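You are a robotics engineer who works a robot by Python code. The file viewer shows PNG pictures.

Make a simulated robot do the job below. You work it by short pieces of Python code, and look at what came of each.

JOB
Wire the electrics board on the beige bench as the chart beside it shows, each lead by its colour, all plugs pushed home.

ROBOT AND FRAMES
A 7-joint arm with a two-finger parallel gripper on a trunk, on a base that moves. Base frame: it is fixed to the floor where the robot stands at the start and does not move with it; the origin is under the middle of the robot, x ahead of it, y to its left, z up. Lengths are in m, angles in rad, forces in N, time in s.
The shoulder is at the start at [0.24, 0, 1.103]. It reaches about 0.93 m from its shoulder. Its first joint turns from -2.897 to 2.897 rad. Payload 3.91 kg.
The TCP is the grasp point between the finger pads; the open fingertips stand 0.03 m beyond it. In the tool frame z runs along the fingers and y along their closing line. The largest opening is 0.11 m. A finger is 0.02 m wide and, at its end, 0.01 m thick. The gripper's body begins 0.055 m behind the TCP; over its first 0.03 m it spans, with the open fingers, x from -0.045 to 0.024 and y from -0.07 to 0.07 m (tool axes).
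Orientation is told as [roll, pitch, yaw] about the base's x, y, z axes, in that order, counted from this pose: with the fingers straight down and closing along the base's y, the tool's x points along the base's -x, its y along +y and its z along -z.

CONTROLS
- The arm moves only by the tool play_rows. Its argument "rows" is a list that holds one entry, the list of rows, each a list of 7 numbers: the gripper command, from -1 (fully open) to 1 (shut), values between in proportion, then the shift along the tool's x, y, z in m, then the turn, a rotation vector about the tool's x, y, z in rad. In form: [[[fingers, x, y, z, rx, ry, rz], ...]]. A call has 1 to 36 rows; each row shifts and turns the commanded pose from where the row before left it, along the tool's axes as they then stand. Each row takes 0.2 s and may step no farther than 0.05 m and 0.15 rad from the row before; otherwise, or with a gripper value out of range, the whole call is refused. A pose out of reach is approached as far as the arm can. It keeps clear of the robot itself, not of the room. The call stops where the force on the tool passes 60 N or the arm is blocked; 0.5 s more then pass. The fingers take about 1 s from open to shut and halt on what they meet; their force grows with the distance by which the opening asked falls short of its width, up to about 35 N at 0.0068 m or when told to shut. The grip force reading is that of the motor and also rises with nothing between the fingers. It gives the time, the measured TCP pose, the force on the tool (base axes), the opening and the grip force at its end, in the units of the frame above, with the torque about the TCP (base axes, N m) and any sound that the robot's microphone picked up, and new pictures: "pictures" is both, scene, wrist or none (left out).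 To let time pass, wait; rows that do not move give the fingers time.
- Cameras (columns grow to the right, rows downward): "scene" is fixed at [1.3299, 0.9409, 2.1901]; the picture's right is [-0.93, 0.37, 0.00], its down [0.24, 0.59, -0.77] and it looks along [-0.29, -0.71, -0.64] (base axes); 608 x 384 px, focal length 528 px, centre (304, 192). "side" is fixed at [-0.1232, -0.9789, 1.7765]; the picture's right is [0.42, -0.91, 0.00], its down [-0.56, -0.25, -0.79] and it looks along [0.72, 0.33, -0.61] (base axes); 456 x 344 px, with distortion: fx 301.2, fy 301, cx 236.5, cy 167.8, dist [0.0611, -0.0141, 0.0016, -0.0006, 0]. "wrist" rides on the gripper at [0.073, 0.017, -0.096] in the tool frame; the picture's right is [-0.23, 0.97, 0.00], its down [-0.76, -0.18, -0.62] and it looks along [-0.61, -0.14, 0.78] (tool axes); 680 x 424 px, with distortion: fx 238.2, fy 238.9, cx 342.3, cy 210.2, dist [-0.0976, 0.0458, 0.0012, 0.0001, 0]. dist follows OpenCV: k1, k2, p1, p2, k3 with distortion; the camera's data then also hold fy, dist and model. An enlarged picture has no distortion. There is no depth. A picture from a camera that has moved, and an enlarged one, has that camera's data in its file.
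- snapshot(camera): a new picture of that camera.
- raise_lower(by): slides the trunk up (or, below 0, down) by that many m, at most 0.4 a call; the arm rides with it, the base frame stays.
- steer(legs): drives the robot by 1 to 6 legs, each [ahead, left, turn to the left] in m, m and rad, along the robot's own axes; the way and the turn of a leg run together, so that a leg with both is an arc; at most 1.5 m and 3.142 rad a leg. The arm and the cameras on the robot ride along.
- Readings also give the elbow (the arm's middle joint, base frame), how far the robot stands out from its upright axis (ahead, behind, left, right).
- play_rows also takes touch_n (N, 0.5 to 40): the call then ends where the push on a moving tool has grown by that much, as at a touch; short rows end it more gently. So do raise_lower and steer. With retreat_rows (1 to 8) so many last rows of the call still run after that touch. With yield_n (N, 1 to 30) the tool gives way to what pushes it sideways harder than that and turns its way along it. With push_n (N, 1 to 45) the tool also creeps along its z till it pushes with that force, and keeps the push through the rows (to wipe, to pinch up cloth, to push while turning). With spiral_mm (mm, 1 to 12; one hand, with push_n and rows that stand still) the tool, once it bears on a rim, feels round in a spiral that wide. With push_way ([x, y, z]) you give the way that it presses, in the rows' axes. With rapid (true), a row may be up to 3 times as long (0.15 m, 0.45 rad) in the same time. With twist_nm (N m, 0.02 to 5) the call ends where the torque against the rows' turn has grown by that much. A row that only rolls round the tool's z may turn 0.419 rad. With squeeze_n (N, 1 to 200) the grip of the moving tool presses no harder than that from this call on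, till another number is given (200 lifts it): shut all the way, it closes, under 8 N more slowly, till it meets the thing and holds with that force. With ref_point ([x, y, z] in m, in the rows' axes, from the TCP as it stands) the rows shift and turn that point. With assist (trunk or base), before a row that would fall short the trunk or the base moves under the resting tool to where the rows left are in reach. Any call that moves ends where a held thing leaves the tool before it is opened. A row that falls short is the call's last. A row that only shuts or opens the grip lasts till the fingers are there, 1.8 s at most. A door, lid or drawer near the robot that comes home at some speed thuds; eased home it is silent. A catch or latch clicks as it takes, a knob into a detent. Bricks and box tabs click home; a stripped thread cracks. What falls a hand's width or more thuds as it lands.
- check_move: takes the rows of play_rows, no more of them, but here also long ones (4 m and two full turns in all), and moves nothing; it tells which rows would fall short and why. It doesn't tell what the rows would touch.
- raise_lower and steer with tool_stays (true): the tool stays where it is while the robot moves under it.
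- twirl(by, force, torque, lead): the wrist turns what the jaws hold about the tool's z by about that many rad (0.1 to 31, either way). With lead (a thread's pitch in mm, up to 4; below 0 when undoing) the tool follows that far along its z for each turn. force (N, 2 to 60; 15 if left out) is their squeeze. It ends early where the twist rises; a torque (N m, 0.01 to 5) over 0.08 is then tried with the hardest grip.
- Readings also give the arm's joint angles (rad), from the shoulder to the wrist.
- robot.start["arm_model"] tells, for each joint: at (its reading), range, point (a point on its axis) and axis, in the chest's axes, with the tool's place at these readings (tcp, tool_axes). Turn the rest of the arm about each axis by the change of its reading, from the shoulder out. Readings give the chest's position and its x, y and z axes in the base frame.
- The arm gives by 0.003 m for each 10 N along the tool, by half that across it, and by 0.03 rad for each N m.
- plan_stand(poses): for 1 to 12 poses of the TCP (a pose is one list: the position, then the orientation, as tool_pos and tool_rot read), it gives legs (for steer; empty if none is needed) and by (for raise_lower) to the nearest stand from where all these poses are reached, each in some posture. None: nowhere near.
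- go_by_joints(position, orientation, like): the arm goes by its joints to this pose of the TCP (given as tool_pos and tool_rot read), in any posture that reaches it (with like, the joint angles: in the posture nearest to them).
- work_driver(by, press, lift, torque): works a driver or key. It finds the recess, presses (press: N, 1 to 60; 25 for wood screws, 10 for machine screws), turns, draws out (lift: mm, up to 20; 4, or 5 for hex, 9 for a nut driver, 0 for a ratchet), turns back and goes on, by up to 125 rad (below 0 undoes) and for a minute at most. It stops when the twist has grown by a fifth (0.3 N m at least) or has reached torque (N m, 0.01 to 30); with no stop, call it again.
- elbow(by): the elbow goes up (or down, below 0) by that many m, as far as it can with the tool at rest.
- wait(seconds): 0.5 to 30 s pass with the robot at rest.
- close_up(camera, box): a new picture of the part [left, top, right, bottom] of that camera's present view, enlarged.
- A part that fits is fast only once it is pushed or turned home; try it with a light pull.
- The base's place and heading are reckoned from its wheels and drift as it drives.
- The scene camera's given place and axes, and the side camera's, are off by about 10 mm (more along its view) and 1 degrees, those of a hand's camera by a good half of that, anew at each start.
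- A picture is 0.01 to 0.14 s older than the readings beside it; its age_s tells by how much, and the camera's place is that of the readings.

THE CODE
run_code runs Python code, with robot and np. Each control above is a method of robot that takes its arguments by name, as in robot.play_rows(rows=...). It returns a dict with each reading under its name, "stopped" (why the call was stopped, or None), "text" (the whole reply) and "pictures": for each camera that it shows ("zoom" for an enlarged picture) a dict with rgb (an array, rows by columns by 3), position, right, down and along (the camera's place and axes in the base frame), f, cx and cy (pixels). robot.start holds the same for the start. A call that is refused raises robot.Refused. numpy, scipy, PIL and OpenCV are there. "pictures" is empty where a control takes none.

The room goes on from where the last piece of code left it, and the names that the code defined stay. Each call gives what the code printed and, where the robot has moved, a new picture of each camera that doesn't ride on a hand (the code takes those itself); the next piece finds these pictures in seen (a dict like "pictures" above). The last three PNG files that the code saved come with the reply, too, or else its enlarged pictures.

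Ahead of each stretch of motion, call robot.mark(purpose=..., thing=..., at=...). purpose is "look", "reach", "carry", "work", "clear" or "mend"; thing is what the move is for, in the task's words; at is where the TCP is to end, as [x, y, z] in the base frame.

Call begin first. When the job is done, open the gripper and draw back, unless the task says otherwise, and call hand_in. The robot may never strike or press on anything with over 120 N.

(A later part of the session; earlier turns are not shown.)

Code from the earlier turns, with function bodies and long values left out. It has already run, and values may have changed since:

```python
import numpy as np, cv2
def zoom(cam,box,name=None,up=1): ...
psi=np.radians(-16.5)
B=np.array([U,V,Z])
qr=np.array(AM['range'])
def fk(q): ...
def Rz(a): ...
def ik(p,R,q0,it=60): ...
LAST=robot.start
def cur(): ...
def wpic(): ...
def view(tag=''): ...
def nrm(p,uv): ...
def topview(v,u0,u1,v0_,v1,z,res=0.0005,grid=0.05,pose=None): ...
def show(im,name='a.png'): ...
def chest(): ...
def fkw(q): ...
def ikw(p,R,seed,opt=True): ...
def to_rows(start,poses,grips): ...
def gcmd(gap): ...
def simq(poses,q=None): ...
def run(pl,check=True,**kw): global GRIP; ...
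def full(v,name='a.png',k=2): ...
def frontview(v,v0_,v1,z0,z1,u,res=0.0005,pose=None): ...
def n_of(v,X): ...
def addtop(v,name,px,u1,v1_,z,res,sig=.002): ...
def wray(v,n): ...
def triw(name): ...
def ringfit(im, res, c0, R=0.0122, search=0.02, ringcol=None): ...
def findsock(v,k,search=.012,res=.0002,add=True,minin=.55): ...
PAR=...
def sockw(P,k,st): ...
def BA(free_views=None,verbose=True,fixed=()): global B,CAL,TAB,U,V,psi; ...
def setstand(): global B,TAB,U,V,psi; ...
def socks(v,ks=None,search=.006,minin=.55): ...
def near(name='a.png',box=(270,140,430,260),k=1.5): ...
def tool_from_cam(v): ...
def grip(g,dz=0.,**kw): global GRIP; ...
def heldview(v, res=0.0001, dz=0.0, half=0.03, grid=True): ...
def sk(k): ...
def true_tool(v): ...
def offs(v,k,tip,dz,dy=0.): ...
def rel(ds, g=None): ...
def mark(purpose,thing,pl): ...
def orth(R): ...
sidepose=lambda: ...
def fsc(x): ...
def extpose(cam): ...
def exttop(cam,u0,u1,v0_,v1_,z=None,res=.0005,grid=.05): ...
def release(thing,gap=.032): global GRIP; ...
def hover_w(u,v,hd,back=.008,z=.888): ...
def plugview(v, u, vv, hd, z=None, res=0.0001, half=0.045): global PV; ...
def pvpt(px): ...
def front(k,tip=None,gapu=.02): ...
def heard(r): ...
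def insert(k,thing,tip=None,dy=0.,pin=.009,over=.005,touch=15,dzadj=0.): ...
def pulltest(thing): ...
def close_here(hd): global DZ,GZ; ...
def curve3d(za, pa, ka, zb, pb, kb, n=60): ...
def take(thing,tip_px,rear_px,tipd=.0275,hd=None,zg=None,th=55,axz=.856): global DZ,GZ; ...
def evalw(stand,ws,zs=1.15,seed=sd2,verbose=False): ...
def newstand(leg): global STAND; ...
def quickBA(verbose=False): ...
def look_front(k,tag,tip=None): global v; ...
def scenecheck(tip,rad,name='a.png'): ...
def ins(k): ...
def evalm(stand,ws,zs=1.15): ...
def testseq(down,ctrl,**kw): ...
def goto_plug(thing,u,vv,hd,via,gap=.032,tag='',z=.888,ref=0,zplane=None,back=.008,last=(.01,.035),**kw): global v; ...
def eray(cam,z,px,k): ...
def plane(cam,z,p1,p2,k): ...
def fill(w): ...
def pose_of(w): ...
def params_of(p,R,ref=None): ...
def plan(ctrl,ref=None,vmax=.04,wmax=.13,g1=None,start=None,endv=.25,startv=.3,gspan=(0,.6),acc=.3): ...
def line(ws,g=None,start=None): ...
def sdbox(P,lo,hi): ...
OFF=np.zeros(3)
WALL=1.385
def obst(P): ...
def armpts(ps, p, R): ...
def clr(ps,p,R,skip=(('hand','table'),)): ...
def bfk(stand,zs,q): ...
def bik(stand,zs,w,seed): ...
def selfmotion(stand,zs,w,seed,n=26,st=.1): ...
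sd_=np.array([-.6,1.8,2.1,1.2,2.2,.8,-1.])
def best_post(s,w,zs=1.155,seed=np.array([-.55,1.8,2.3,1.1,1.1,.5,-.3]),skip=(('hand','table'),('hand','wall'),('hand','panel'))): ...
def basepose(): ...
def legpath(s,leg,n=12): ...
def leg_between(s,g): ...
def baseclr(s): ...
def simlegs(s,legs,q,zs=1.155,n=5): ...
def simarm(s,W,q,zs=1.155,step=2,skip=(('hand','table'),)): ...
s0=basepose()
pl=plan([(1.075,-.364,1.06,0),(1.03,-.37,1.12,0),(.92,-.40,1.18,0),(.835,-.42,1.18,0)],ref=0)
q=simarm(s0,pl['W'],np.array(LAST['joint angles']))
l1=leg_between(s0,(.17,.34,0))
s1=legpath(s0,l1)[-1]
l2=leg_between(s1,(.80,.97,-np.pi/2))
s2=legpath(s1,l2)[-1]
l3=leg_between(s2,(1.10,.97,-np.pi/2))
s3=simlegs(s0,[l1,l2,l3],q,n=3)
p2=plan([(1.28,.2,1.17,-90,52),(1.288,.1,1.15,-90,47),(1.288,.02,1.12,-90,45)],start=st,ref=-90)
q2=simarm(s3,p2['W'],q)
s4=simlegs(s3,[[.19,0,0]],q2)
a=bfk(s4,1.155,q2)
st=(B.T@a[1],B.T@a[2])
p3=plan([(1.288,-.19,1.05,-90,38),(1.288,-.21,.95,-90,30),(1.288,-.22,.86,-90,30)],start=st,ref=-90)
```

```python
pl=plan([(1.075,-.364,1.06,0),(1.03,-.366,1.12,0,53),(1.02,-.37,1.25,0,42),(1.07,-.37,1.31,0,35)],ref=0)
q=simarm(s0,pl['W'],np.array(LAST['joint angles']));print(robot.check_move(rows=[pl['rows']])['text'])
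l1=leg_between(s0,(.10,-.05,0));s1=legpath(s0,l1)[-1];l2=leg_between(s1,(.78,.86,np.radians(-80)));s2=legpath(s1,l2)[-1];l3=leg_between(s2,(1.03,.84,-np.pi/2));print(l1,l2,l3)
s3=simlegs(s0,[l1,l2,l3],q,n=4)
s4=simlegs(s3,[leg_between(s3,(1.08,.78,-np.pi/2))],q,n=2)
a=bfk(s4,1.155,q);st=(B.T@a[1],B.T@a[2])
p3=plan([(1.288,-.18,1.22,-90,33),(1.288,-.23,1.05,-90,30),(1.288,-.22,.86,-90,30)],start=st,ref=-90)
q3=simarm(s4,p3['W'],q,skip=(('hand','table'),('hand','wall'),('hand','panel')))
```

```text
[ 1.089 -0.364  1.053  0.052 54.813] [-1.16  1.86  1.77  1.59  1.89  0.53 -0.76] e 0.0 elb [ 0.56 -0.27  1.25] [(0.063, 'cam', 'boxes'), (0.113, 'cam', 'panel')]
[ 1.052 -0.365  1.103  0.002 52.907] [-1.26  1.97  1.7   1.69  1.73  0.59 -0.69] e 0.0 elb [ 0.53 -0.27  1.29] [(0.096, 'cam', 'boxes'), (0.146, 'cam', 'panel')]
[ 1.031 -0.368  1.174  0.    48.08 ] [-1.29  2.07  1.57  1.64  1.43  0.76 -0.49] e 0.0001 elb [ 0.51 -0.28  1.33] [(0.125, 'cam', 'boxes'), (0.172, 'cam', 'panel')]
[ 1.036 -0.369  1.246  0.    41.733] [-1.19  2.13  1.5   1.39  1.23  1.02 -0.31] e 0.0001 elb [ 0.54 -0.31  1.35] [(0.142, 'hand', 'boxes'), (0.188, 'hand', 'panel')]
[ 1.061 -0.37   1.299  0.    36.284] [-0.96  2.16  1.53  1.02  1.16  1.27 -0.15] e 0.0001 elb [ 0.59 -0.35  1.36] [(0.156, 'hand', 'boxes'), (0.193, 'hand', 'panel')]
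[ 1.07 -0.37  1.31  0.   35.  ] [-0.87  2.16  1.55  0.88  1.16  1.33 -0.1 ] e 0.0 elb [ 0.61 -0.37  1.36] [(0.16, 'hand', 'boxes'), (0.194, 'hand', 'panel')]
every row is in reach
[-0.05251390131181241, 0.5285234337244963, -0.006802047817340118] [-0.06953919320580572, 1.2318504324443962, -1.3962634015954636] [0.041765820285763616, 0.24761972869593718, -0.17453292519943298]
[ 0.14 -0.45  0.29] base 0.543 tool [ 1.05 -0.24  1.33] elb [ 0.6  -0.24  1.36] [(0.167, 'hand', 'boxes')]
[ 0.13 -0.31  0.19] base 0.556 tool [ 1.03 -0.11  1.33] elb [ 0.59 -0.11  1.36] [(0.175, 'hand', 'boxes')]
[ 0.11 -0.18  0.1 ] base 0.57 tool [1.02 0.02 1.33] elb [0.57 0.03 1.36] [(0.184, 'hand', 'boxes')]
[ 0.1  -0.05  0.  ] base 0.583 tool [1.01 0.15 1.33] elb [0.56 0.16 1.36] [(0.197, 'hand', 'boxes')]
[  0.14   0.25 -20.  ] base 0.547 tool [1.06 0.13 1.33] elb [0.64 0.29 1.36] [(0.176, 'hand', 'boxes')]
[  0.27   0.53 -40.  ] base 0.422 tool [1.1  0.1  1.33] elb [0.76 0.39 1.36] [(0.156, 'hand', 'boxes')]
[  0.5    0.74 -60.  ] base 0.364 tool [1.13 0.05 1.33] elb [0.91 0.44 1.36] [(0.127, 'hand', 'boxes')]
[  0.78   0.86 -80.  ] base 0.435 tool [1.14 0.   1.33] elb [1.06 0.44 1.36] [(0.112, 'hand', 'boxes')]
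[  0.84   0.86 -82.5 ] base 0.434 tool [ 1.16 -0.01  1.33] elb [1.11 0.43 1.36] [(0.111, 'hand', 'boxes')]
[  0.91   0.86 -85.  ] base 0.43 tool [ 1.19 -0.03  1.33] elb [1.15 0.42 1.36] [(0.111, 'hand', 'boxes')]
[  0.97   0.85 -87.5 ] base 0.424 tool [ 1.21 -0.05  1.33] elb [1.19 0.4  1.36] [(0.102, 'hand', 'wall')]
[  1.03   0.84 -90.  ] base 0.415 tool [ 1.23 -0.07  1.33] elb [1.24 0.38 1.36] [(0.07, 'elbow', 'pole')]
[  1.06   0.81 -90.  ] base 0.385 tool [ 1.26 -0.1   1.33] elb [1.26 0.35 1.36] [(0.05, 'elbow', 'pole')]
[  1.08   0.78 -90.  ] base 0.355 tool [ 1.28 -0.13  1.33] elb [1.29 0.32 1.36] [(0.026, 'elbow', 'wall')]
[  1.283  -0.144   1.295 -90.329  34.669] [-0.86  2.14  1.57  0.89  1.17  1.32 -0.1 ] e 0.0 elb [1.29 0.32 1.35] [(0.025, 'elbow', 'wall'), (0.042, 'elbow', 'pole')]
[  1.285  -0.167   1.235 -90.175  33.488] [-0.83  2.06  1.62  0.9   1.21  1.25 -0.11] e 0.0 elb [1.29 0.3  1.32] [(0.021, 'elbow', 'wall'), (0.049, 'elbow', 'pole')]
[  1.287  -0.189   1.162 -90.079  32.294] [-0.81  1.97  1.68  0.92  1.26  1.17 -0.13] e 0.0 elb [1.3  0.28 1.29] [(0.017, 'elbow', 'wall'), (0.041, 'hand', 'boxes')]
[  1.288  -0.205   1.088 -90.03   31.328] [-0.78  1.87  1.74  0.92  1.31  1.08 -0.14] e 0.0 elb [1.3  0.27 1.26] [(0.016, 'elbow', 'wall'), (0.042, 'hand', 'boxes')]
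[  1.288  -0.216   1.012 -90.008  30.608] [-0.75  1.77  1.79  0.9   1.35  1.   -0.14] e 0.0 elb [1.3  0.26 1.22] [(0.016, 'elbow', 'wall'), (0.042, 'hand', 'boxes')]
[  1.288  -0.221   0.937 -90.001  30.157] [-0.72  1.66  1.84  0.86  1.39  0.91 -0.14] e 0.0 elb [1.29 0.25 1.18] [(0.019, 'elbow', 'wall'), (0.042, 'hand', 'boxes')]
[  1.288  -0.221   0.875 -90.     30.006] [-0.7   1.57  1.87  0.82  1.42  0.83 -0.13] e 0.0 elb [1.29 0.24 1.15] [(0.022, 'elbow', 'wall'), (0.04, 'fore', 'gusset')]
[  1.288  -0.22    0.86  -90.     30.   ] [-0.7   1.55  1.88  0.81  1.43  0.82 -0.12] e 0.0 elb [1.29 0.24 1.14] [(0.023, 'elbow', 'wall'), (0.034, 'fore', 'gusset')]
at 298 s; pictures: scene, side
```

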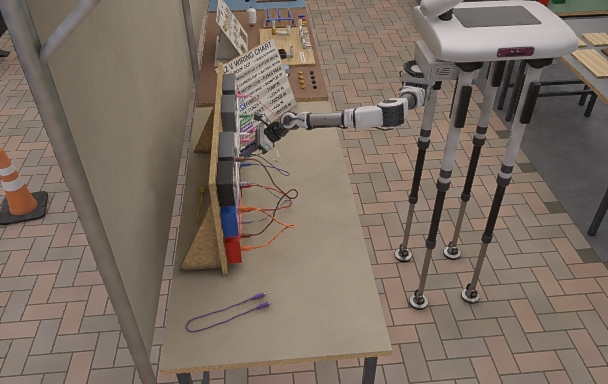

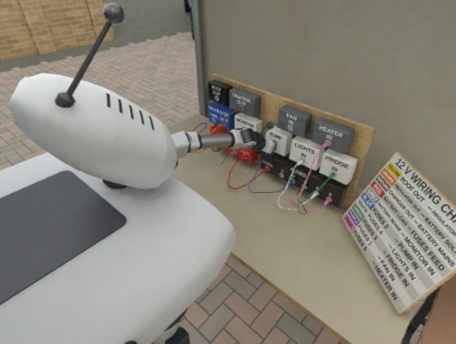

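```python
release('blue lead',gap=.032)
pl=plan([(1.075,-.364,1.06,0),(1.03,-.366,1.12,0,53),(1.02,-.37,1.25,0,42),(1.07,-.37,1.31,0,35)],ref=0)
mark('clear','blue lead',pl);r=run(pl)
q=np.array(LAST['joint angles']);s0=basepose()
l1=leg_between(s0,(.08,.07,0));s1=legpath(s0,l1)[-1];l2=leg_between(s1,(.74,.90,np.radians(-80)));s2=legpath(s1,l2)[-1];l3=leg_between(s2,(1.02,.84,-np.pi/2));print(l1,l2,l3)
s3=simlegs(s0,[l1,l2,l3],q,zs=LAST['chest position'][2],n=4)
print(LAST['stands out'])
za=zoom('side',[190,60,400,240],'a.png',2)
show(cv2.resize(wpic()['rgb'],(1360,848),interpolation=cv2.INTER_CUBIC),'b.png')
```

```text
released: gap 0.0319 F [0.2879 0.0843 0.    ] []
stopped: None | t 300.8 tcp [ 0.9156 -0.6519  1.3339] bench [ 1.0619 -0.3684  1.3339] rot [0.013 0.608 2.86 ] F [-0.9761  0.131   0.1   ] T [ 0.01  0.01 -0.01] gap 0.0319 gf 0.1
   q [-0.83  2.02  1.26  0.85  1.47  1.48 -0.12] elbow [ 0.636  -0.3621  1.319 ] chest z 1.1545
   >> joints allow a turn about the tool's z of: [2.967, -2.793]
   err mm [0.9 1.6 1. ] rad [-0.0107  0.0028 -0.0042] params [ 1.0708 -0.3687  1.311  -0.2416 34.8381  0.6114]
[-0.07200963441298619, 0.6486187617611586, -0.006802047817340118] [-0.030328676392579263, 1.1513277214260733, -1.3962634015954636] [0.0842822234354243, 0.2740528771457003, -0.17453292519943298]
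[ 0.14 -0.42  0.29] base 0.548 tool [ 1.04 -0.21  1.33] elb [ 0.61 -0.2   1.32] [(0.17, 'hand', 'boxes')]
[ 0.12 -0.25  0.19] base 0.566 tool [ 1.03 -0.05  1.33] elb [ 0.6  -0.04  1.32] [(0.181, 'hand', 'boxes')]
[ 0.1  -0.09  0.1 ] base 0.585 tool [1.01 0.11 1.33] elb [0.58 0.12 1.32] [(0.194, 'hand', 'boxes')]
[0.08 0.07 0.  ] base 0.603 tool [0.99 0.27 1.33] elb [0.56 0.28 1.32] [(0.262, 'hand', 'boxes')]
[  0.12   0.35 -20.  ] base 0.561 tool [1.05 0.23 1.33] elb [0.65 0.39 1.32] [(0.225, 'hand', 'boxes')]
[  0.26   0.61 -40.  ] base 0.461 tool [1.09 0.18 1.33] elb [0.76 0.46 1.32] [(0.191, 'hand', 'boxes')]
[  0.47   0.79 -60.  ] base 0.425 tool [1.1  0.11 1.33] elb [0.9  0.49 1.32] [(0.161, 'hand', 'boxes')]
[  0.74   0.9  -80.  ] base 0.475 tool [1.1  0.04 1.33] elb [1.03 0.46 1.32] [(0.124, 'hand', 'panel')]
[  0.81   0.89 -82.5 ] base 0.465 tool [1.13 0.01 1.33] elb [1.09 0.44 1.32] [(0.116, 'hand', 'boxes')]
[  0.88   0.88 -85.  ] base 0.451 tool [ 1.16 -0.01  1.33] elb [1.14 0.42 1.32] [(0.113, 'hand', 'boxes')]
[  0.95   0.86 -87.5 ] base 0.435 tool [ 1.19 -0.04  1.33] elb [1.19 0.39 1.32] [(0.113, 'hand', 'boxes')]
[  1.02   0.84 -90.  ] base 0.415 tool [ 1.22 -0.07  1.33] elb [1.23 0.36 1.32] [(0.076, 'elbow', 'pole')]
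[0.936, 0.34, 0.34, 0.34]
at 301 s; pictures: scene, side, a.png, b.png
```

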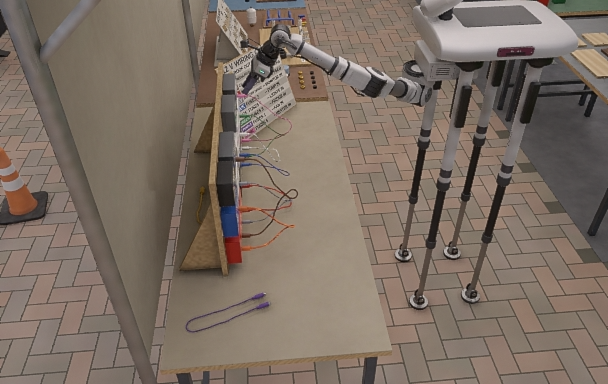

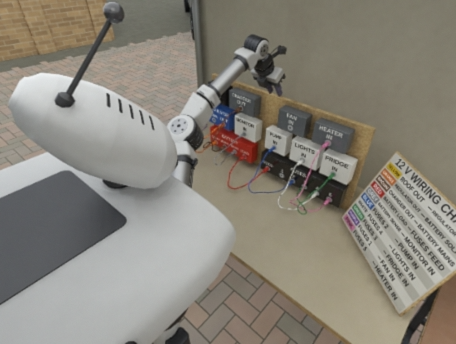

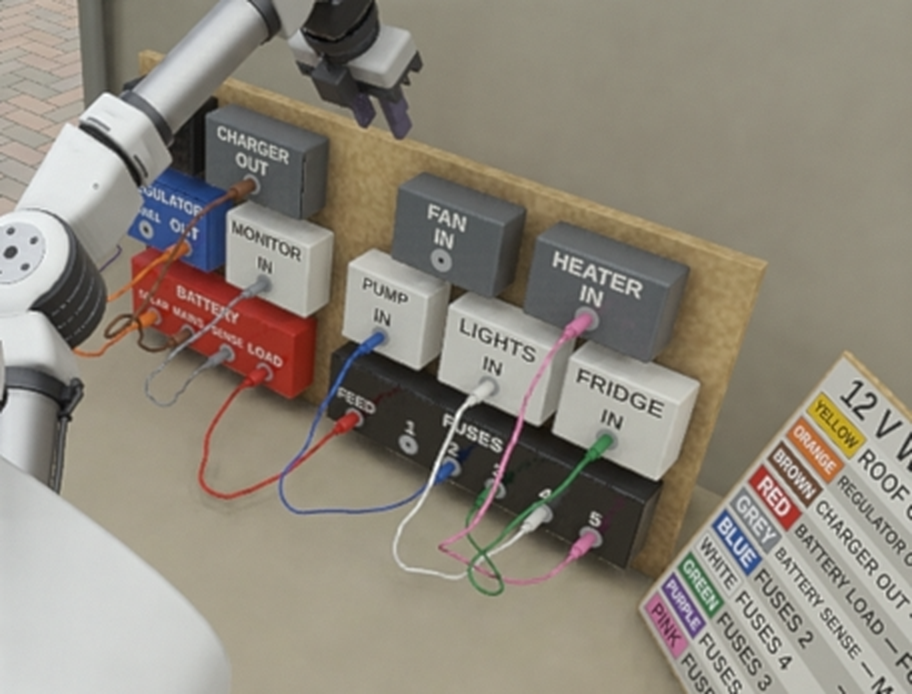

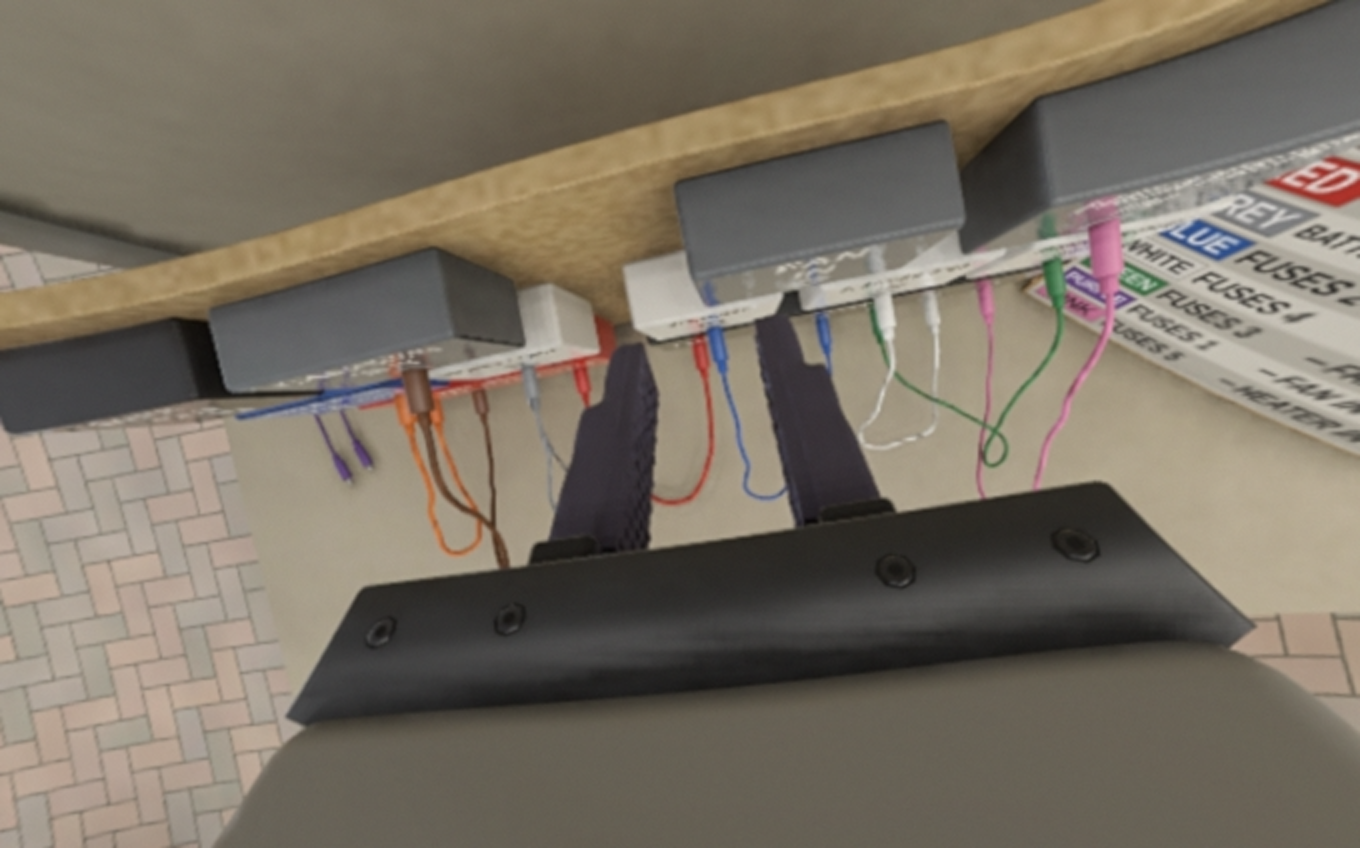

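```python
v=view('top');socks(v)
T_tab=exttop('scene',1.0,1.45,-.45,.47,z=TAB+.004,res=.0007)
T_top=exttop('scene',1.08,1.25,-.45,.15,z=1.235,res=.0005)
W_top=topview(v,1.08,1.25,-.45,.15,1.235,res=.0005)
show(T_tab,'a.png');show(np.vstack([T_top,W_top]),'b.png')
```

```text
at 301 s; pictures: a.png, b.png
```

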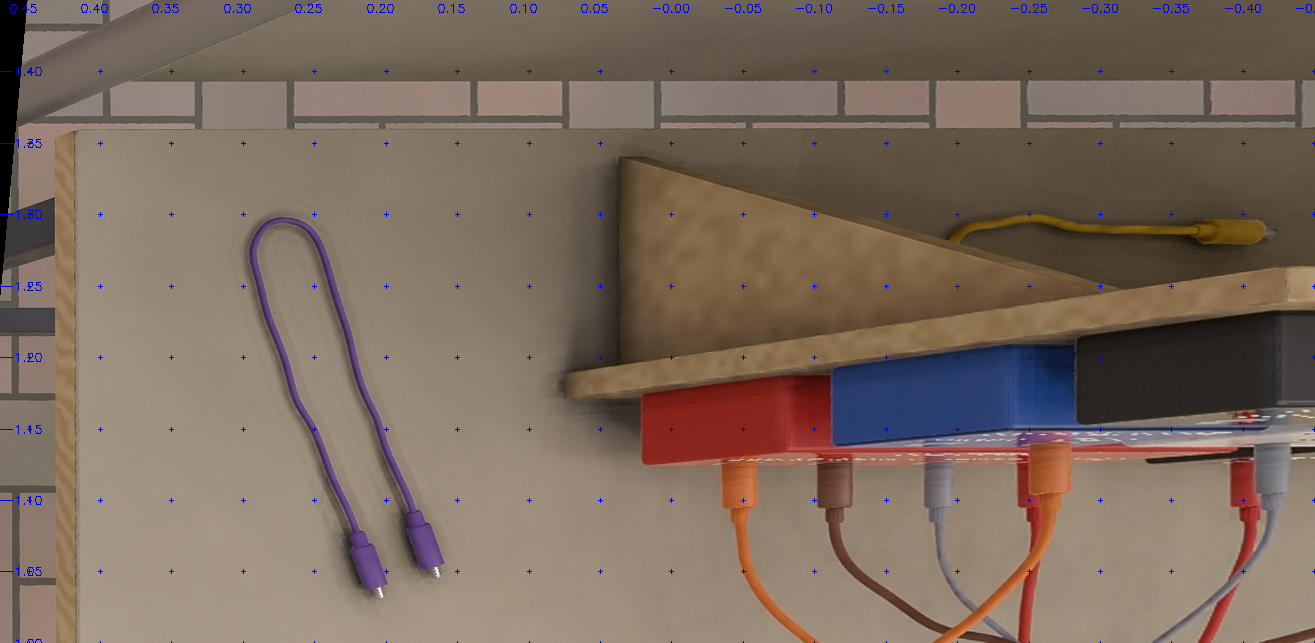

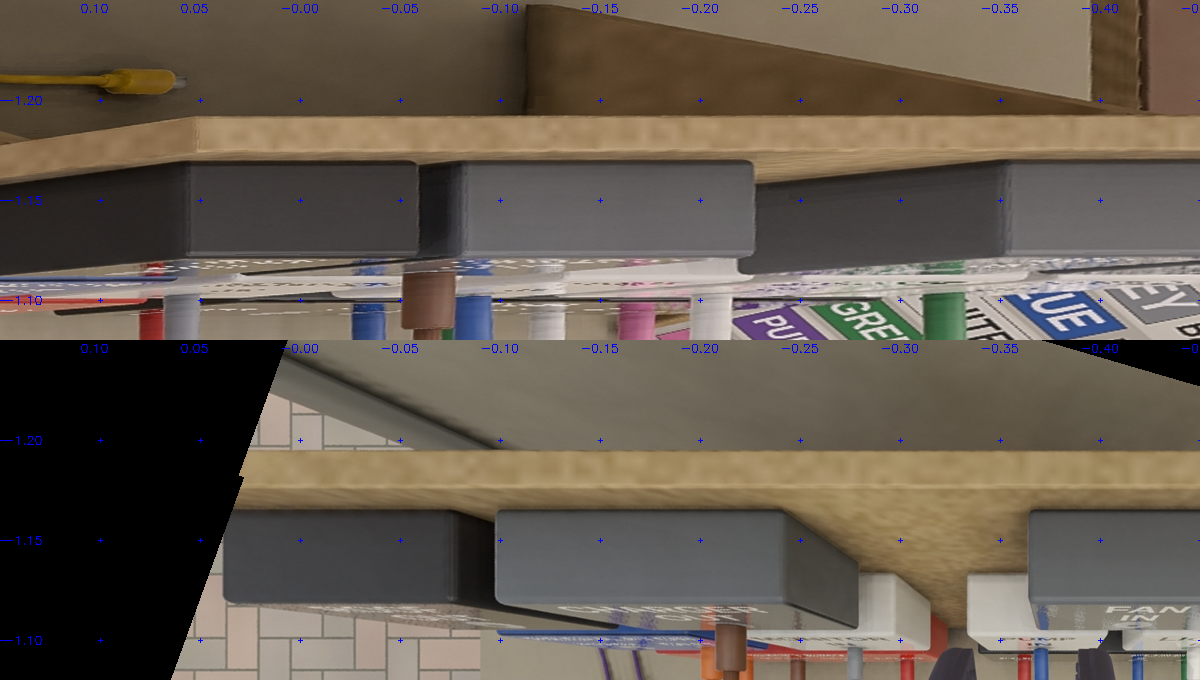

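```python
a=bfk(s3,1.1545,np.array(LAST['joint angles']))
robot.mark(purpose='reach',thing='yellow lead',at=[round(float(x),3) for x in B.T@a[1]])
r=newstand([l1,l2,l3]);print(basepose(),r['stands out'])
v=view('corridor')
show(cv2.resize(v['full']['rgb'],(1360,848),interpolation=cv2.INTER_CUBIC),'a.png')
show(topview(v,1.0,1.45,-.45,.47,TAB+.004,res=.0007),'b.png')
```

```text
stopped: None | t 317.7 tcp [ 1.1521 -0.3918  1.3345] bench [ 1.2158 -0.0523  1.3345] rot [0.01  0.611 1.295] F [-0.1357 -0.2481  0.6   ] T [ 0.02  0.04 -0.01] gap 0.0319 gf 0.1
   q [-0.83  2.02  1.26  0.86  1.48  1.48 -0.12] elbow [1.2221 0.3779 1.3201] chest z 1.1542
   >> cut short: leg 2
stand 5 [1.0006 0.8564] -1.56119795218266
[ 1.0006  0.8564 -1.5612] [0.936, 0.34, 0.34, 0.34]
at 318 s; pictures: scene, side, a.png, b.png
```

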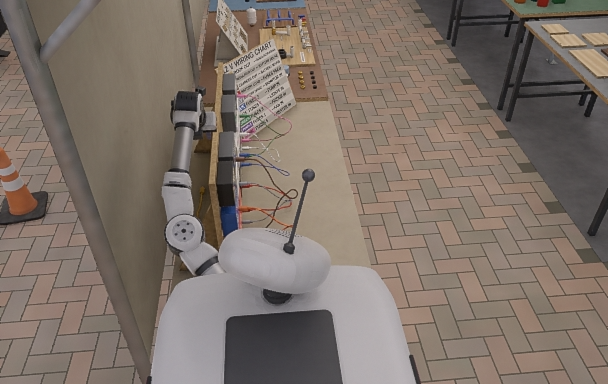

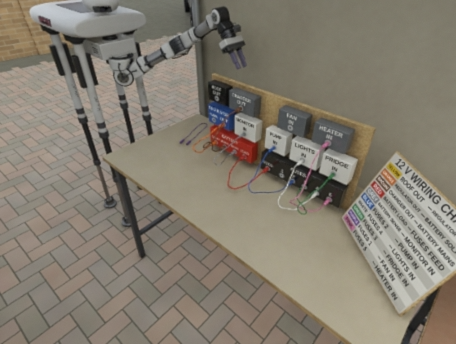

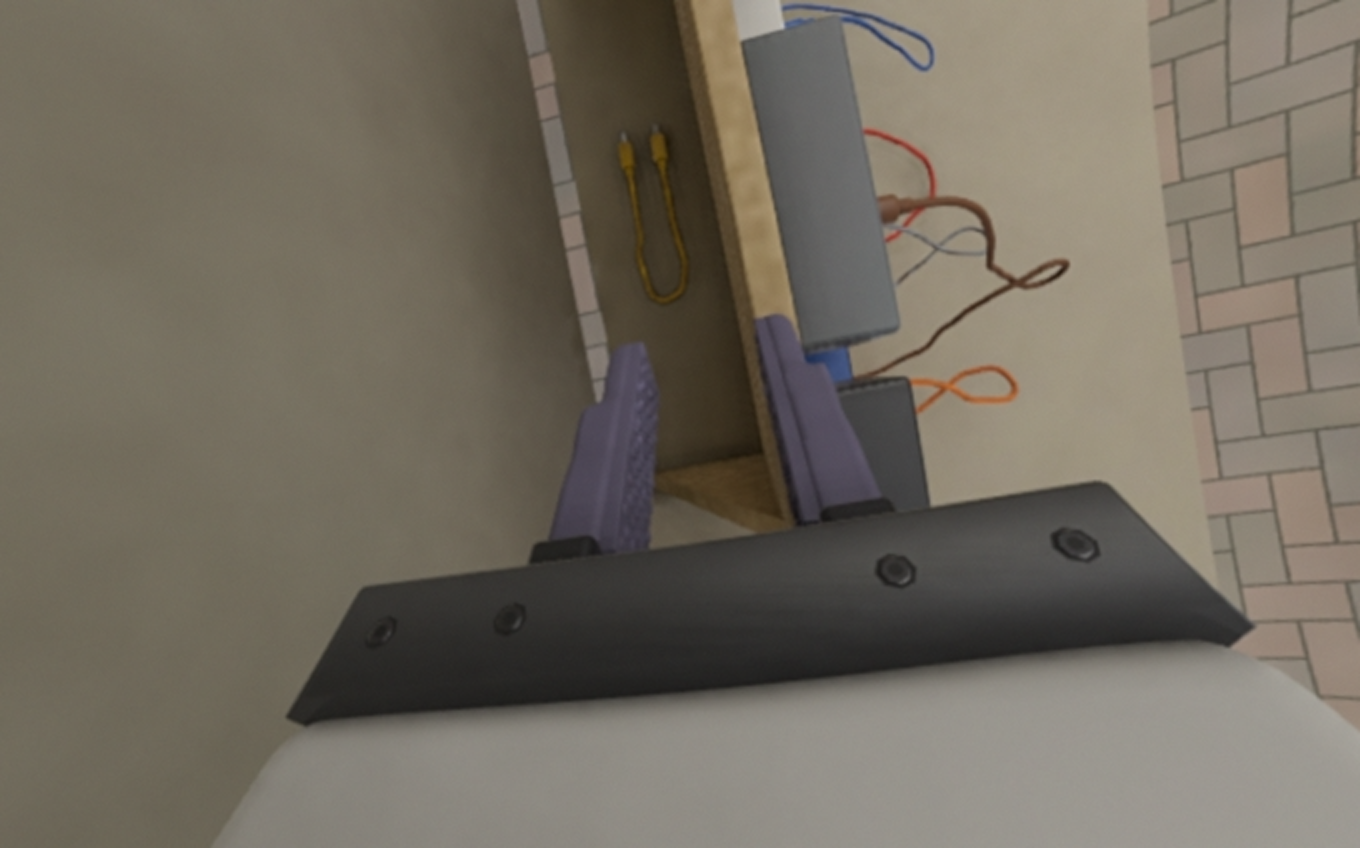

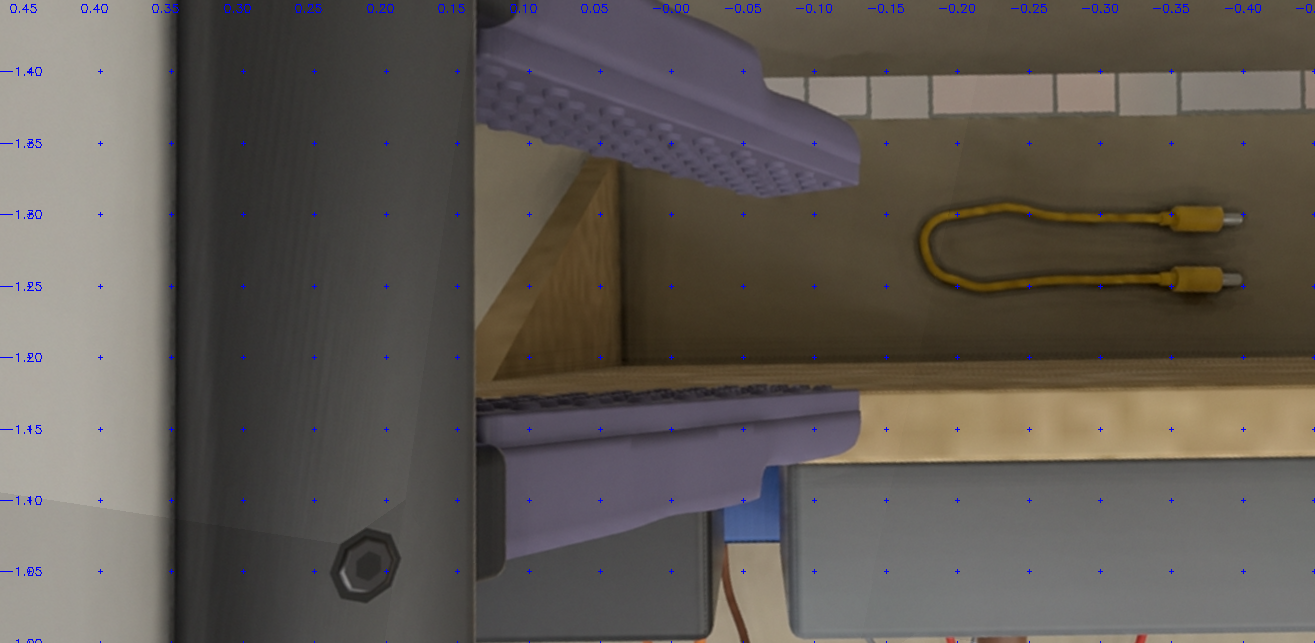

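```python
PAR['st5']=PAR['st4']+np.array([.008,.006,.0096]);setstand();OFF=np.array([.006,.0096,0])
show(topview(v,1.17,1.42,-.45,.1,TAB+.004,res=.0005),'a.png')
s=basepose();q=np.array(LAST['joint angles']);print(s)
for ub in (1.08,1.10):
    print('stand u',ub)
    s4=simlegs(s,[leg_between(s,(ub,.785,-np.pi/2))],q,n=1)
    a=bfk(s4,1.1545,q);st=(B.T@a[1],B.T@a[2])
    p3=plan([(1.297,-.18,1.22,-90,33),(1.298,-.22,1.05,-90,30),(1.30,-.215,.86,-90,30)],start=st,ref=-90)
    q3=simarm(s4,p3['W'],q,step=3,skip=(('hand','table'),('hand','wall'),('hand','panel'),('hand','boxes')))
    for x in best_post(s4,(1.30,-.215,.857,-90,30),seed=q3,skip=(('hand','table'),('hand','wall'),('hand','panel'),('hand','boxes')))[::3]: print('    ',x[1][:2],x[2],x[3])
```

```text
[ 1.0074  0.8484 -1.5692]
stand u 1.08
[  1.08   0.78 -90.  ] base 0.35 tool [ 1.28 -0.13  1.33] elb [1.29 0.3  1.32] [(0.024, 'elbow', 'wall')]
[  1.286  -0.142   1.296 -90.338  34.716] [-0.83  1.99  1.27  0.86  1.49  1.46 -0.12] e 0.0 elb [1.3  0.3  1.31] [(0.022, 'elbow', 'wall'), (0.057, 'elbow', 'pole')]
[  1.293  -0.176   1.199 -90.123  32.888] [-0.8   1.86  1.35  0.88  1.54  1.36 -0.12] e 0.0 elb [1.3  0.28 1.27] [(0.016, 'elbow', 'wall'), (0.067, 'elbow', 'pole')]
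[  1.297  -0.2     1.088 -90.031  31.335] [-0.78  1.72  1.43  0.89  1.61  1.23 -0.13] e 0.0 elb [1.31 0.27 1.21] [(0.012, 'elbow', 'wall'), (0.056, 'wrist', 'panel')]
[  1.299  -0.213   0.975 -90.004  30.349] [-0.76  1.57  1.5   0.87  1.68  1.1  -0.12] e 0.0 elb [1.3  0.26 1.16] [(0.014, 'elbow', 'wall'), (0.054, 'wrist', 'panel')]
[  1.3    -0.215   0.875 -90.     30.006] [-0.72  1.44  1.55  0.79  1.72  0.97 -0.09] e 0.0 elb [1.29 0.25 1.11] [(0.022, 'elbow', 'wall'), (0.032, 'fore', 'gusset')]
[  1.3    -0.215   0.86  -90.     30.   ] [-0.72  1.42  1.56  0.78  1.73  0.95 -0.08] e 0.0 elb [1.29 0.25 1.1 ] [(0.024, 'elbow', 'wall'), (0.025, 'fore', 'gusset')]
     [(-0.038, 'fore', 'gusset'), (0.017, 'fore', 'panel')] [-0.48  1.07  0.42  0.77  2.67  1.28  0.19] [1.22 0.24 1.01]
     [(-0.025, 'fore', 'gusset'), (0.032, 'fore', 'panel')] [-0.56  1.11  0.64  0.77  2.5   1.24  0.12] [1.24 0.25 1.02]
     [(-0.012, 'fore', 'gusset'), (0.041, 'wrist', 'wall')] [-0.62  1.17  0.86  0.77  2.33  1.18  0.06] [1.26 0.25 1.03]
     [(0.001, 'fore', 'gusset'), (0.04, 'elbow', 'wall')] [-0.67  1.23  1.08  0.77  2.16  1.12  0.  ] [1.27 0.25 1.05]
     [(0.012, 'fore', 'gusset'), (0.031, 'elbow', 'wall')] [-0.7   1.31  1.29  0.77  1.98  1.05 -0.04] [1.28 0.26 1.07]
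     [(0.021, 'fore', 'gusset'), (0.025, 'elbow', 'wall')] [-0.72  1.39  1.49  0.77  1.79  0.97 -0.07] [1.29 0.25 1.09]
     [(0.023, 'elbow', 'wall'), (0.028, 'fore', 'gusset')] [-0.71  1.47  1.69  0.77  1.6   0.89 -0.08] [1.29 0.25 1.11]
     [(0.026, 'elbow', 'wall'), (0.033, 'fore', 'gusset')] [-0.7   1.54  1.88  0.77  1.4   0.81 -0.07] [1.29 0.25 1.13]
     [(0.032, 'elbow', 'wall'), (0.034, 'fore', 'gusset')] [-0.67  1.61  2.07  0.77  1.19  0.74 -0.05] [1.28 0.24 1.15]
     [(0.034, 'fore', 'gusset'), (0.04, 'elbow', 'wall')] [-0.63  1.67  2.25  0.77  0.98  0.68  0.01] [1.27 0.24 1.17]
     [(0.031, 'fore', 'gusset'), (0.041, 'wrist', 'wall')] [-0.58  1.72  2.42  0.77  0.76  0.63  0.08] [1.26 0.23 1.18]
stand u 1.1
[  1.1    0.78 -90.  ] base 0.35 tool [ 1.3  -0.13  1.33] elb [1.31 0.3  1.32] [(0.004, 'elbow', 'wall')]
[  1.303  -0.142   1.296 -90.338  34.714] [-0.83  1.99  1.27  0.87  1.49  1.46 -0.13] e 0.0 elb [1.32 0.3  1.31] [(0.003, 'elbow', 'wall'), (0.044, 'elbow', 'pole')]
[  1.299  -0.176   1.199 -90.122  32.885] [-0.8   1.87  1.35  0.91  1.55  1.35 -0.16] e 0.0 elb [1.32 0.28 1.27] [(0.001, 'elbow', 'wall'), (0.052, 'upper', 'pole')]
[  1.299  -0.2     1.088 -90.031  31.333] [-0.78  1.72  1.44  0.94  1.62  1.23 -0.18] e 0.0 elb [1.32 0.27 1.21] [(-0.001, 'elbow', 'wall'), (0.056, 'upper', 'pole')]
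[  1.299  -0.213   0.975 -90.003  30.348] [-0.76  1.58  1.51  0.92  1.69  1.1  -0.18] e 0.0 elb [1.32 0.26 1.16] [(0.001, 'elbow', 'wall'), (0.054, 'wrist', 'panel')]
[  1.3    -0.215   0.875 -90.     30.006] [-0.72  1.44  1.57  0.85  1.74  0.97 -0.15] e 0.0 elb [1.31 0.25 1.11] [(0.008, 'elbow', 'wall'), (0.04, 'fore', 'gusset')]
[  1.3    -0.215   0.86  -90.     30.   ] [-0.72  1.42  1.58  0.83  1.75  0.95 -0.15] e 0.0 elb [1.31 0.25 1.1 ] [(0.01, 'elbow', 'wall'), (0.034, 'fore', 'gusset')]
     [(-0.033, 'fore', 'gusset'), (0.026, 'fore', 'panel')] [-0.48  1.05  0.45  0.83  2.67  1.29  0.14] [1.24 0.25 1.  ]
     [(-0.019, 'fore', 'gusset'), (0.041, 'wrist', 'wall')] [-0.55  1.09  0.67  0.83  2.51  1.25  0.07] [1.26 0.25 1.01]
     [(-0.005, 'fore', 'gusset'), (0.04, 'elbow', 'wall')] [-0.62  1.15  0.89  0.83  2.34  1.2   0.  ] [1.27 0.25 1.03]
     [(0.008, 'fore', 'gusset'), (0.027, 'elbow', 'wall')] [-0.67  1.22  1.1   0.83  2.17  1.13 -0.06] [1.29 0.26 1.05]
     [(0.017, 'elbow', 'wall'), (0.02, 'fore', 'gusset')] [-0.7   1.3   1.31  0.83  1.99  1.06 -0.1 ] [1.3  0.26 1.07]
     [(0.011, 'elbow', 'wall'), (0.03, 'fore', 'gusset')] [-0.72  1.39  1.51  0.83  1.81  0.97 -0.14] [1.31 0.25 1.09]
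     [(0.01, 'elbow', 'wall'), (0.037, 'fore', 'gusset')] [-0.71  1.48  1.71  0.83  1.62  0.89 -0.15] [1.31 0.25 1.12]
     [(0.013, 'elbow', 'wall'), (0.042, 'fore', 'gusset')] [-0.69  1.56  1.9   0.83  1.43  0.8  -0.15] [1.3  0.25 1.14]
     [(0.02, 'elbow', 'wall'), (0.043, 'fore', 'gusset')] [-0.66  1.63  2.09  0.83  1.22  0.72 -0.12] [1.3  0.24 1.16]
     [(0.029, 'elbow', 'wall'), (0.042, 'fore', 'gusset')] [-0.62  1.7   2.26  0.83  1.01  0.65 -0.07] [1.29 0.24 1.18]
     [(0.039, 'fore', 'gusset'), (0.04, 'elbow', 'wall')] [-0.57  1.75  2.43  0.83  0.79  0.6   0.01] [1.27 0.23 1.19]
at 318 s; pictures: a.png
```

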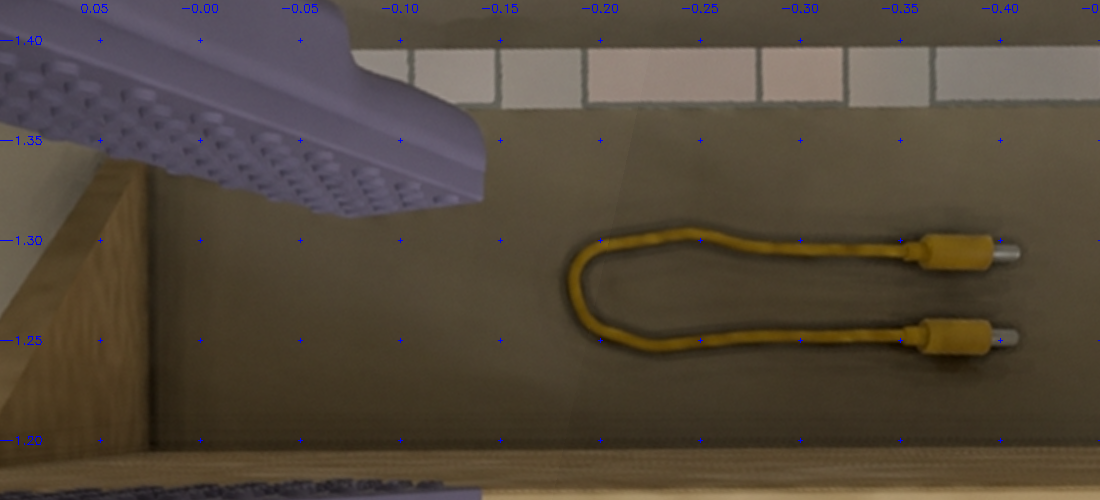

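```python
robot.mark(purpose='reach',thing='yellow lead',at=[round(float(x),3) for x in pose_of((1.30,-.22,.857,-90,30))[0]])
r=newstand(leg_between(basepose(),(1.08,.786,-np.pi/2)));print(basepose())
v=view('corridor2');print(params_of(*cur(),ref=-90))
def nowclr(skip=()):
    q=np.array(LAST['joint angles']);return clr(fkw(q)[2]@B.T,B@cur()[0],B@cur()[1],skip=skip)[:4]
print(nowclr())
show(topview(v,1.17,1.42,-.45,.1,TAB+.004,res=.0005),'a.png')
show(cv2.resize(v['full']['rgb'],(1360,848),interpolation=cv2.INTER_CUBIC),'b.png')
```

```text
stopped: None | t 318.8 tcp [ 1.2076 -0.4746  1.3319] bench [ 1.2913 -0.1265  1.3319] rot [0.012 0.61  1.296] F [0.1104 0.3432 0.3   ] T [0.01 0.03 0.01] gap 0.0319 gf 0.0
   q [-0.83  2.02  1.26  0.86  1.47  1.48 -0.12] elbow [1.2953 0.3055 1.3212] chest z 1.1545
stand 6 [1.0837 0.7845] -1.56919795218266
[ 1.0837  0.7845 -1.5692]
[  1.2911  -0.1355   1.309  -90.279   34.9524   0.5635]
[(0.017, 'elbow', 'wall'), (0.052, 'elbow', 'pole'), (0.121, 'hand', 'panel'), (0.123, 'hand', 'boxes')]
at 319 s; pictures: scene, side, a.png, b.png
```

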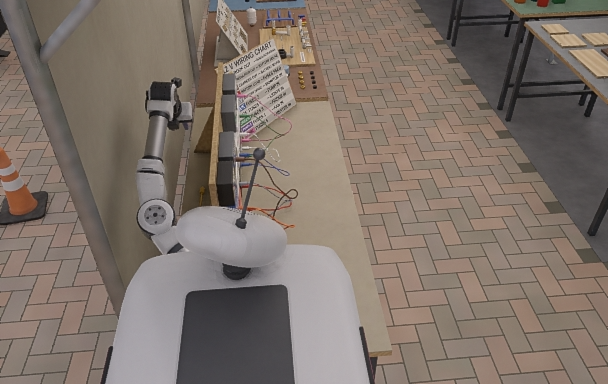

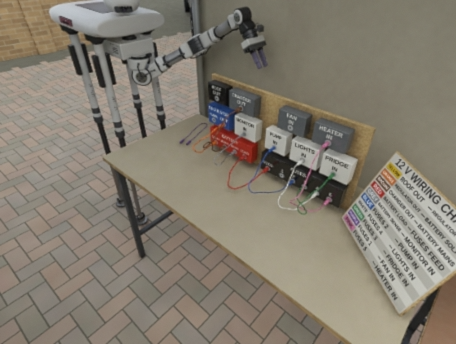

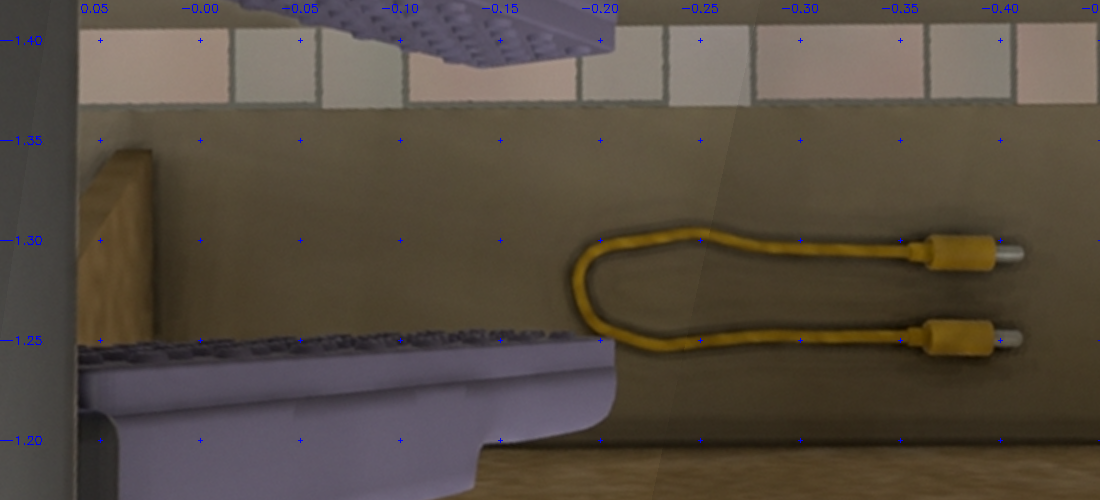

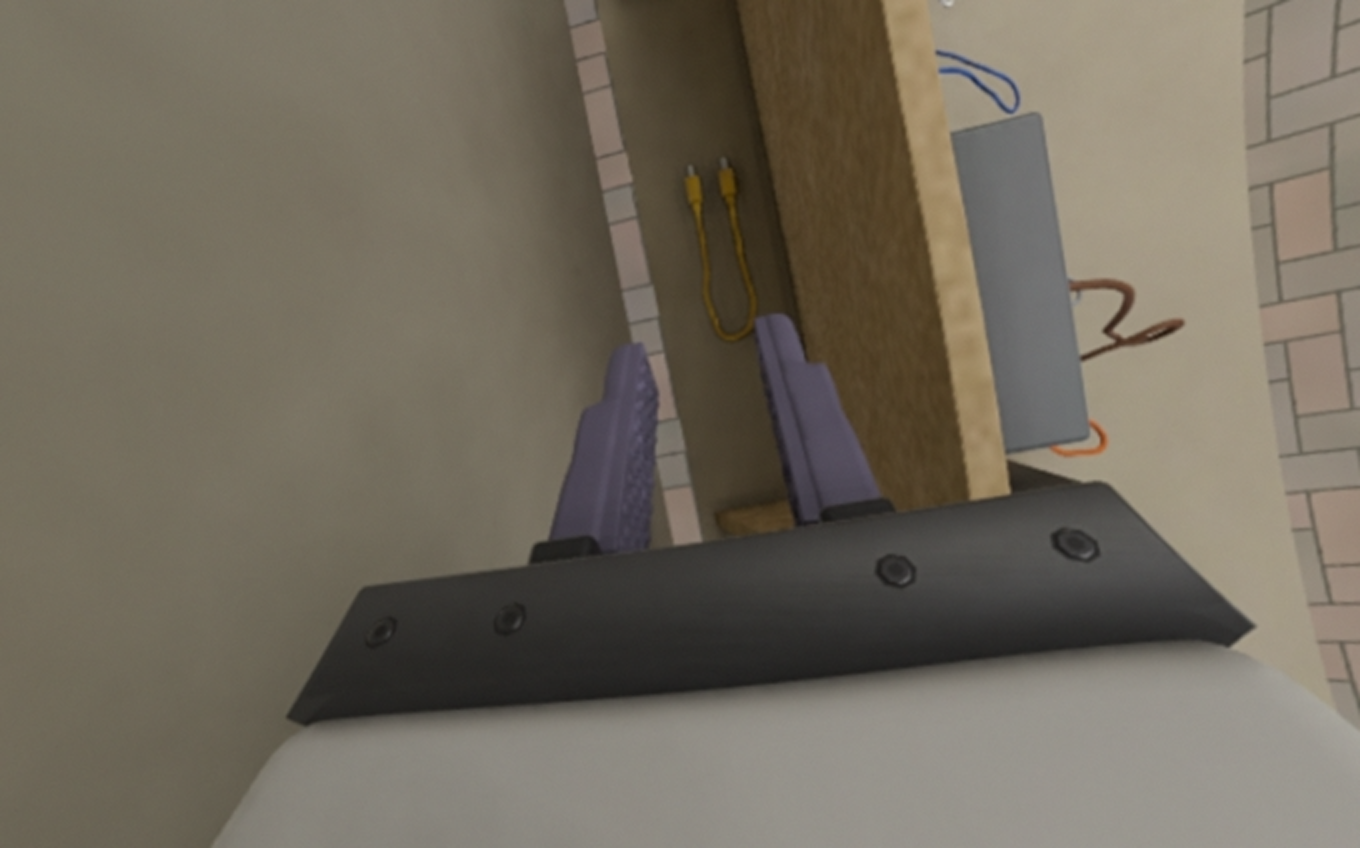

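```python
WALL=1.41
pl=plan([(1.297,-.175,1.22,-89,33),(1.30,-.205,1.10,-87,31),(1.301,-.212,1.0,-86,30)],ref=-90,g1=gcmd(.028),endv=.4)
mark('reach','yellow lead',pl);r=run(pl);print(nowclr())
q=np.array(LAST['joint angles']);s=basepose()
p3=plan([(1.301,-.218,.93,-84,30),(1.301,-.22,.857,-83,30)],ref=-90)
q3=simarm(s,p3['W'],q,zs=LAST['chest position'][2],skip=(('hand','table'),))
v=view('corridor3');show(topview(v,1.17,1.42,-.45,.0,TAB+.003,res=.0004),'a.png')
```

```text
stopped: None | t 321.3 tcp [ 1.1947 -0.5505  1.0261] bench [ 1.2997 -0.2031  1.0261] rot [-0.001  0.525  1.359] F [ 0.5498  0.2602 -0.5   ] T [ 0.03 -0.03  0.01] gap 0.0281 gf 0.1
   q [-0.76  1.62  1.52  0.89  1.67  1.13 -0.22] elbow [1.3071 0.2611 1.1768] chest z 1.1548
   >> joints allow a turn about the tool's z of: [3.142, -2.793]
   err mm [-0.8  2.   2.5] rad [-0.0013 -0.001  -0.0043] params [  1.3001  -0.2101   1.0025 -86.2467  30.0803  -0.0496]
[(0.025, 'hand', 'panel'), (0.039, 'elbow', 'wall'), (0.043, 'hand', 'boxes'), (0.075, 'upper', 'pole')]
[  1.3    -0.212   0.987 -85.779  30.064] [-0.75  1.6   1.53  0.89  1.69  1.11 -0.23] e 0.0 elb [1.31 0.26 1.17] [(0.024, 'hand', 'panel'), (0.039, 'elbow', 'wall')]
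[  1.301  -0.217   0.927 -84.258  30.019] [-0.73  1.53  1.57  0.86  1.73  1.03 -0.26] e 0.0 elb [1.3  0.25 1.14] [(0.023, 'hand', 'panel'), (0.041, 'hand', 'boxes')]
[  1.301  -0.22    0.871 -83.201  30.001] [-0.7   1.45  1.6   0.79  1.76  0.96 -0.26] e 0.0 elb [1.29 0.25 1.11] [(0.021, 'hand', 'panel'), (0.025, 'fore', 'gusset')]
[  1.301  -0.22    0.857 -83.     30.   ] [-0.69  1.43  1.61  0.77  1.77  0.94 -0.26] e 0.0 elb [1.28 0.25 1.1 ] [(0.018, 'fore', 'gusset'), (0.021, 'hand', 'panel')]
at 321 s; pictures: scene, side, a.png
```

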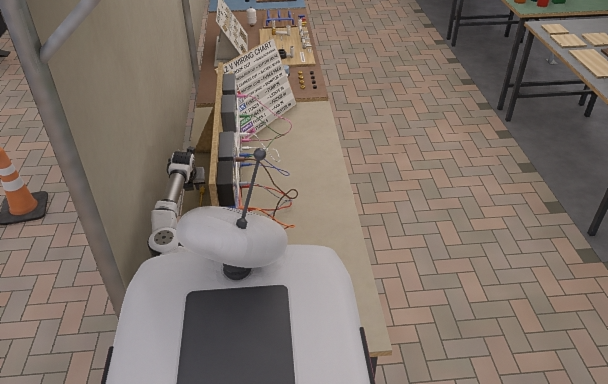

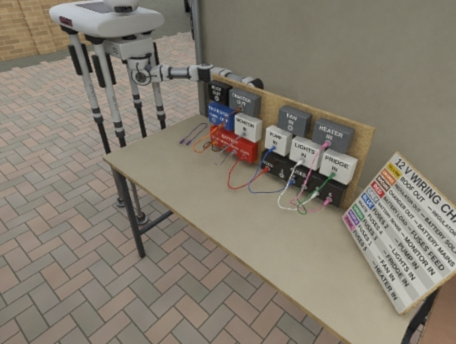

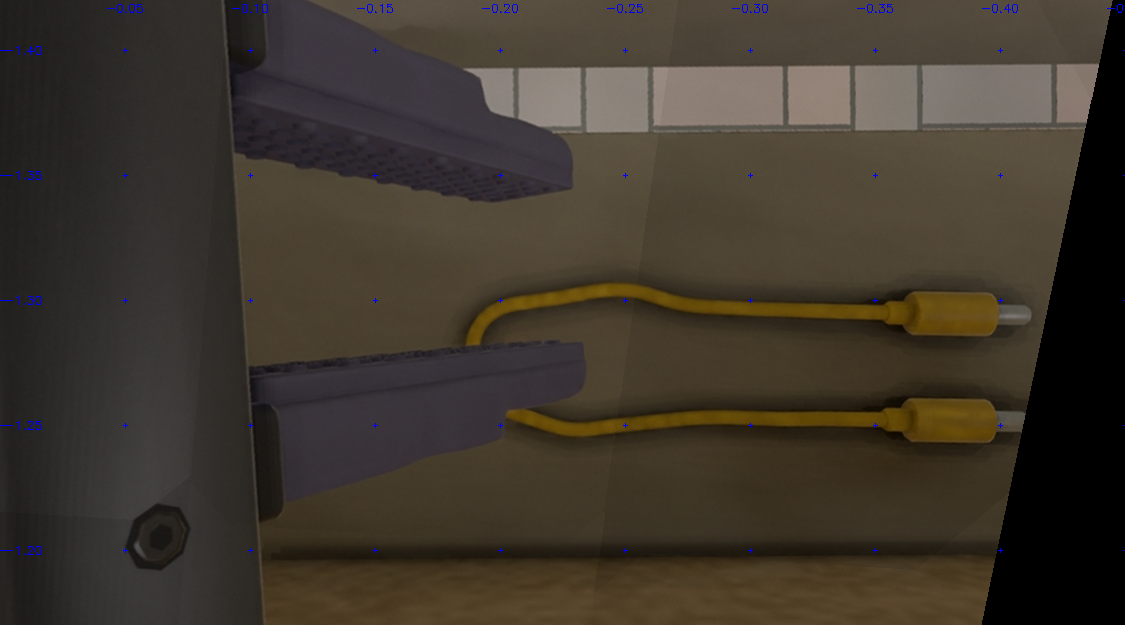

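```python
pl=plan([(1.301,-.216,.95,-87,30),(1.3015,-.219,.90,-87,30),(1.3015,-.219,.872,-87,30)],ref=-90,endv=.2)
mark('reach','yellow lead',pl);r=run(pl);print(nowclr(skip=(('hand','table'),)))
v=view('cord');print('cam',params_of(*tool_from_cam(v),ref=-90),'true',params_of(*true_tool(v),ref=-90))
show(np.hstack([plugview(v,1.3015,-.219,-87,z=TAB+.003),cv2.resize(v['full']['rgb'],(1443,900),interpolation=cv2.INTER_CUBIC)[:,400:1050]]))
```

```text
stopped: None | t 322.9 tcp [ 1.1939 -0.5587  0.8929] bench [ 1.3011 -0.2112  0.8929] rot [-0.002  0.523  1.349] F [-0.012   1.1401  0.8   ] T [-0.01 -0.01  0.  ] gap 0.0281 gf 0.1
   q [-0.7   1.44  1.58  0.78  1.73  0.95 -0.16] elbow [1.2869 0.2498 1.1073] chest z 1.1548
   >> joints allow a turn about the tool's z of: [3.142, -2.793]
   err mm [ 0.   0.9 -2.7] rad [ 0.0007 -0.0017  0.0036] params [  1.3016  -0.2181   0.8693 -86.7912  29.9657  -0.0993]
[(0.027, 'fore', 'gusset'), (0.027, 'hand', 'panel'), (0.042, 'hand', 'wall'), (0.045, 'hand', 'boxes')]
cam [  1.3016  -0.2198   0.8696 -86.9623  29.89    -0.0902] true [  1.3016  -0.2198   0.8696 -86.9623  29.89    -0.0902]
at 323 s; pictures: scene, side, a.png
```

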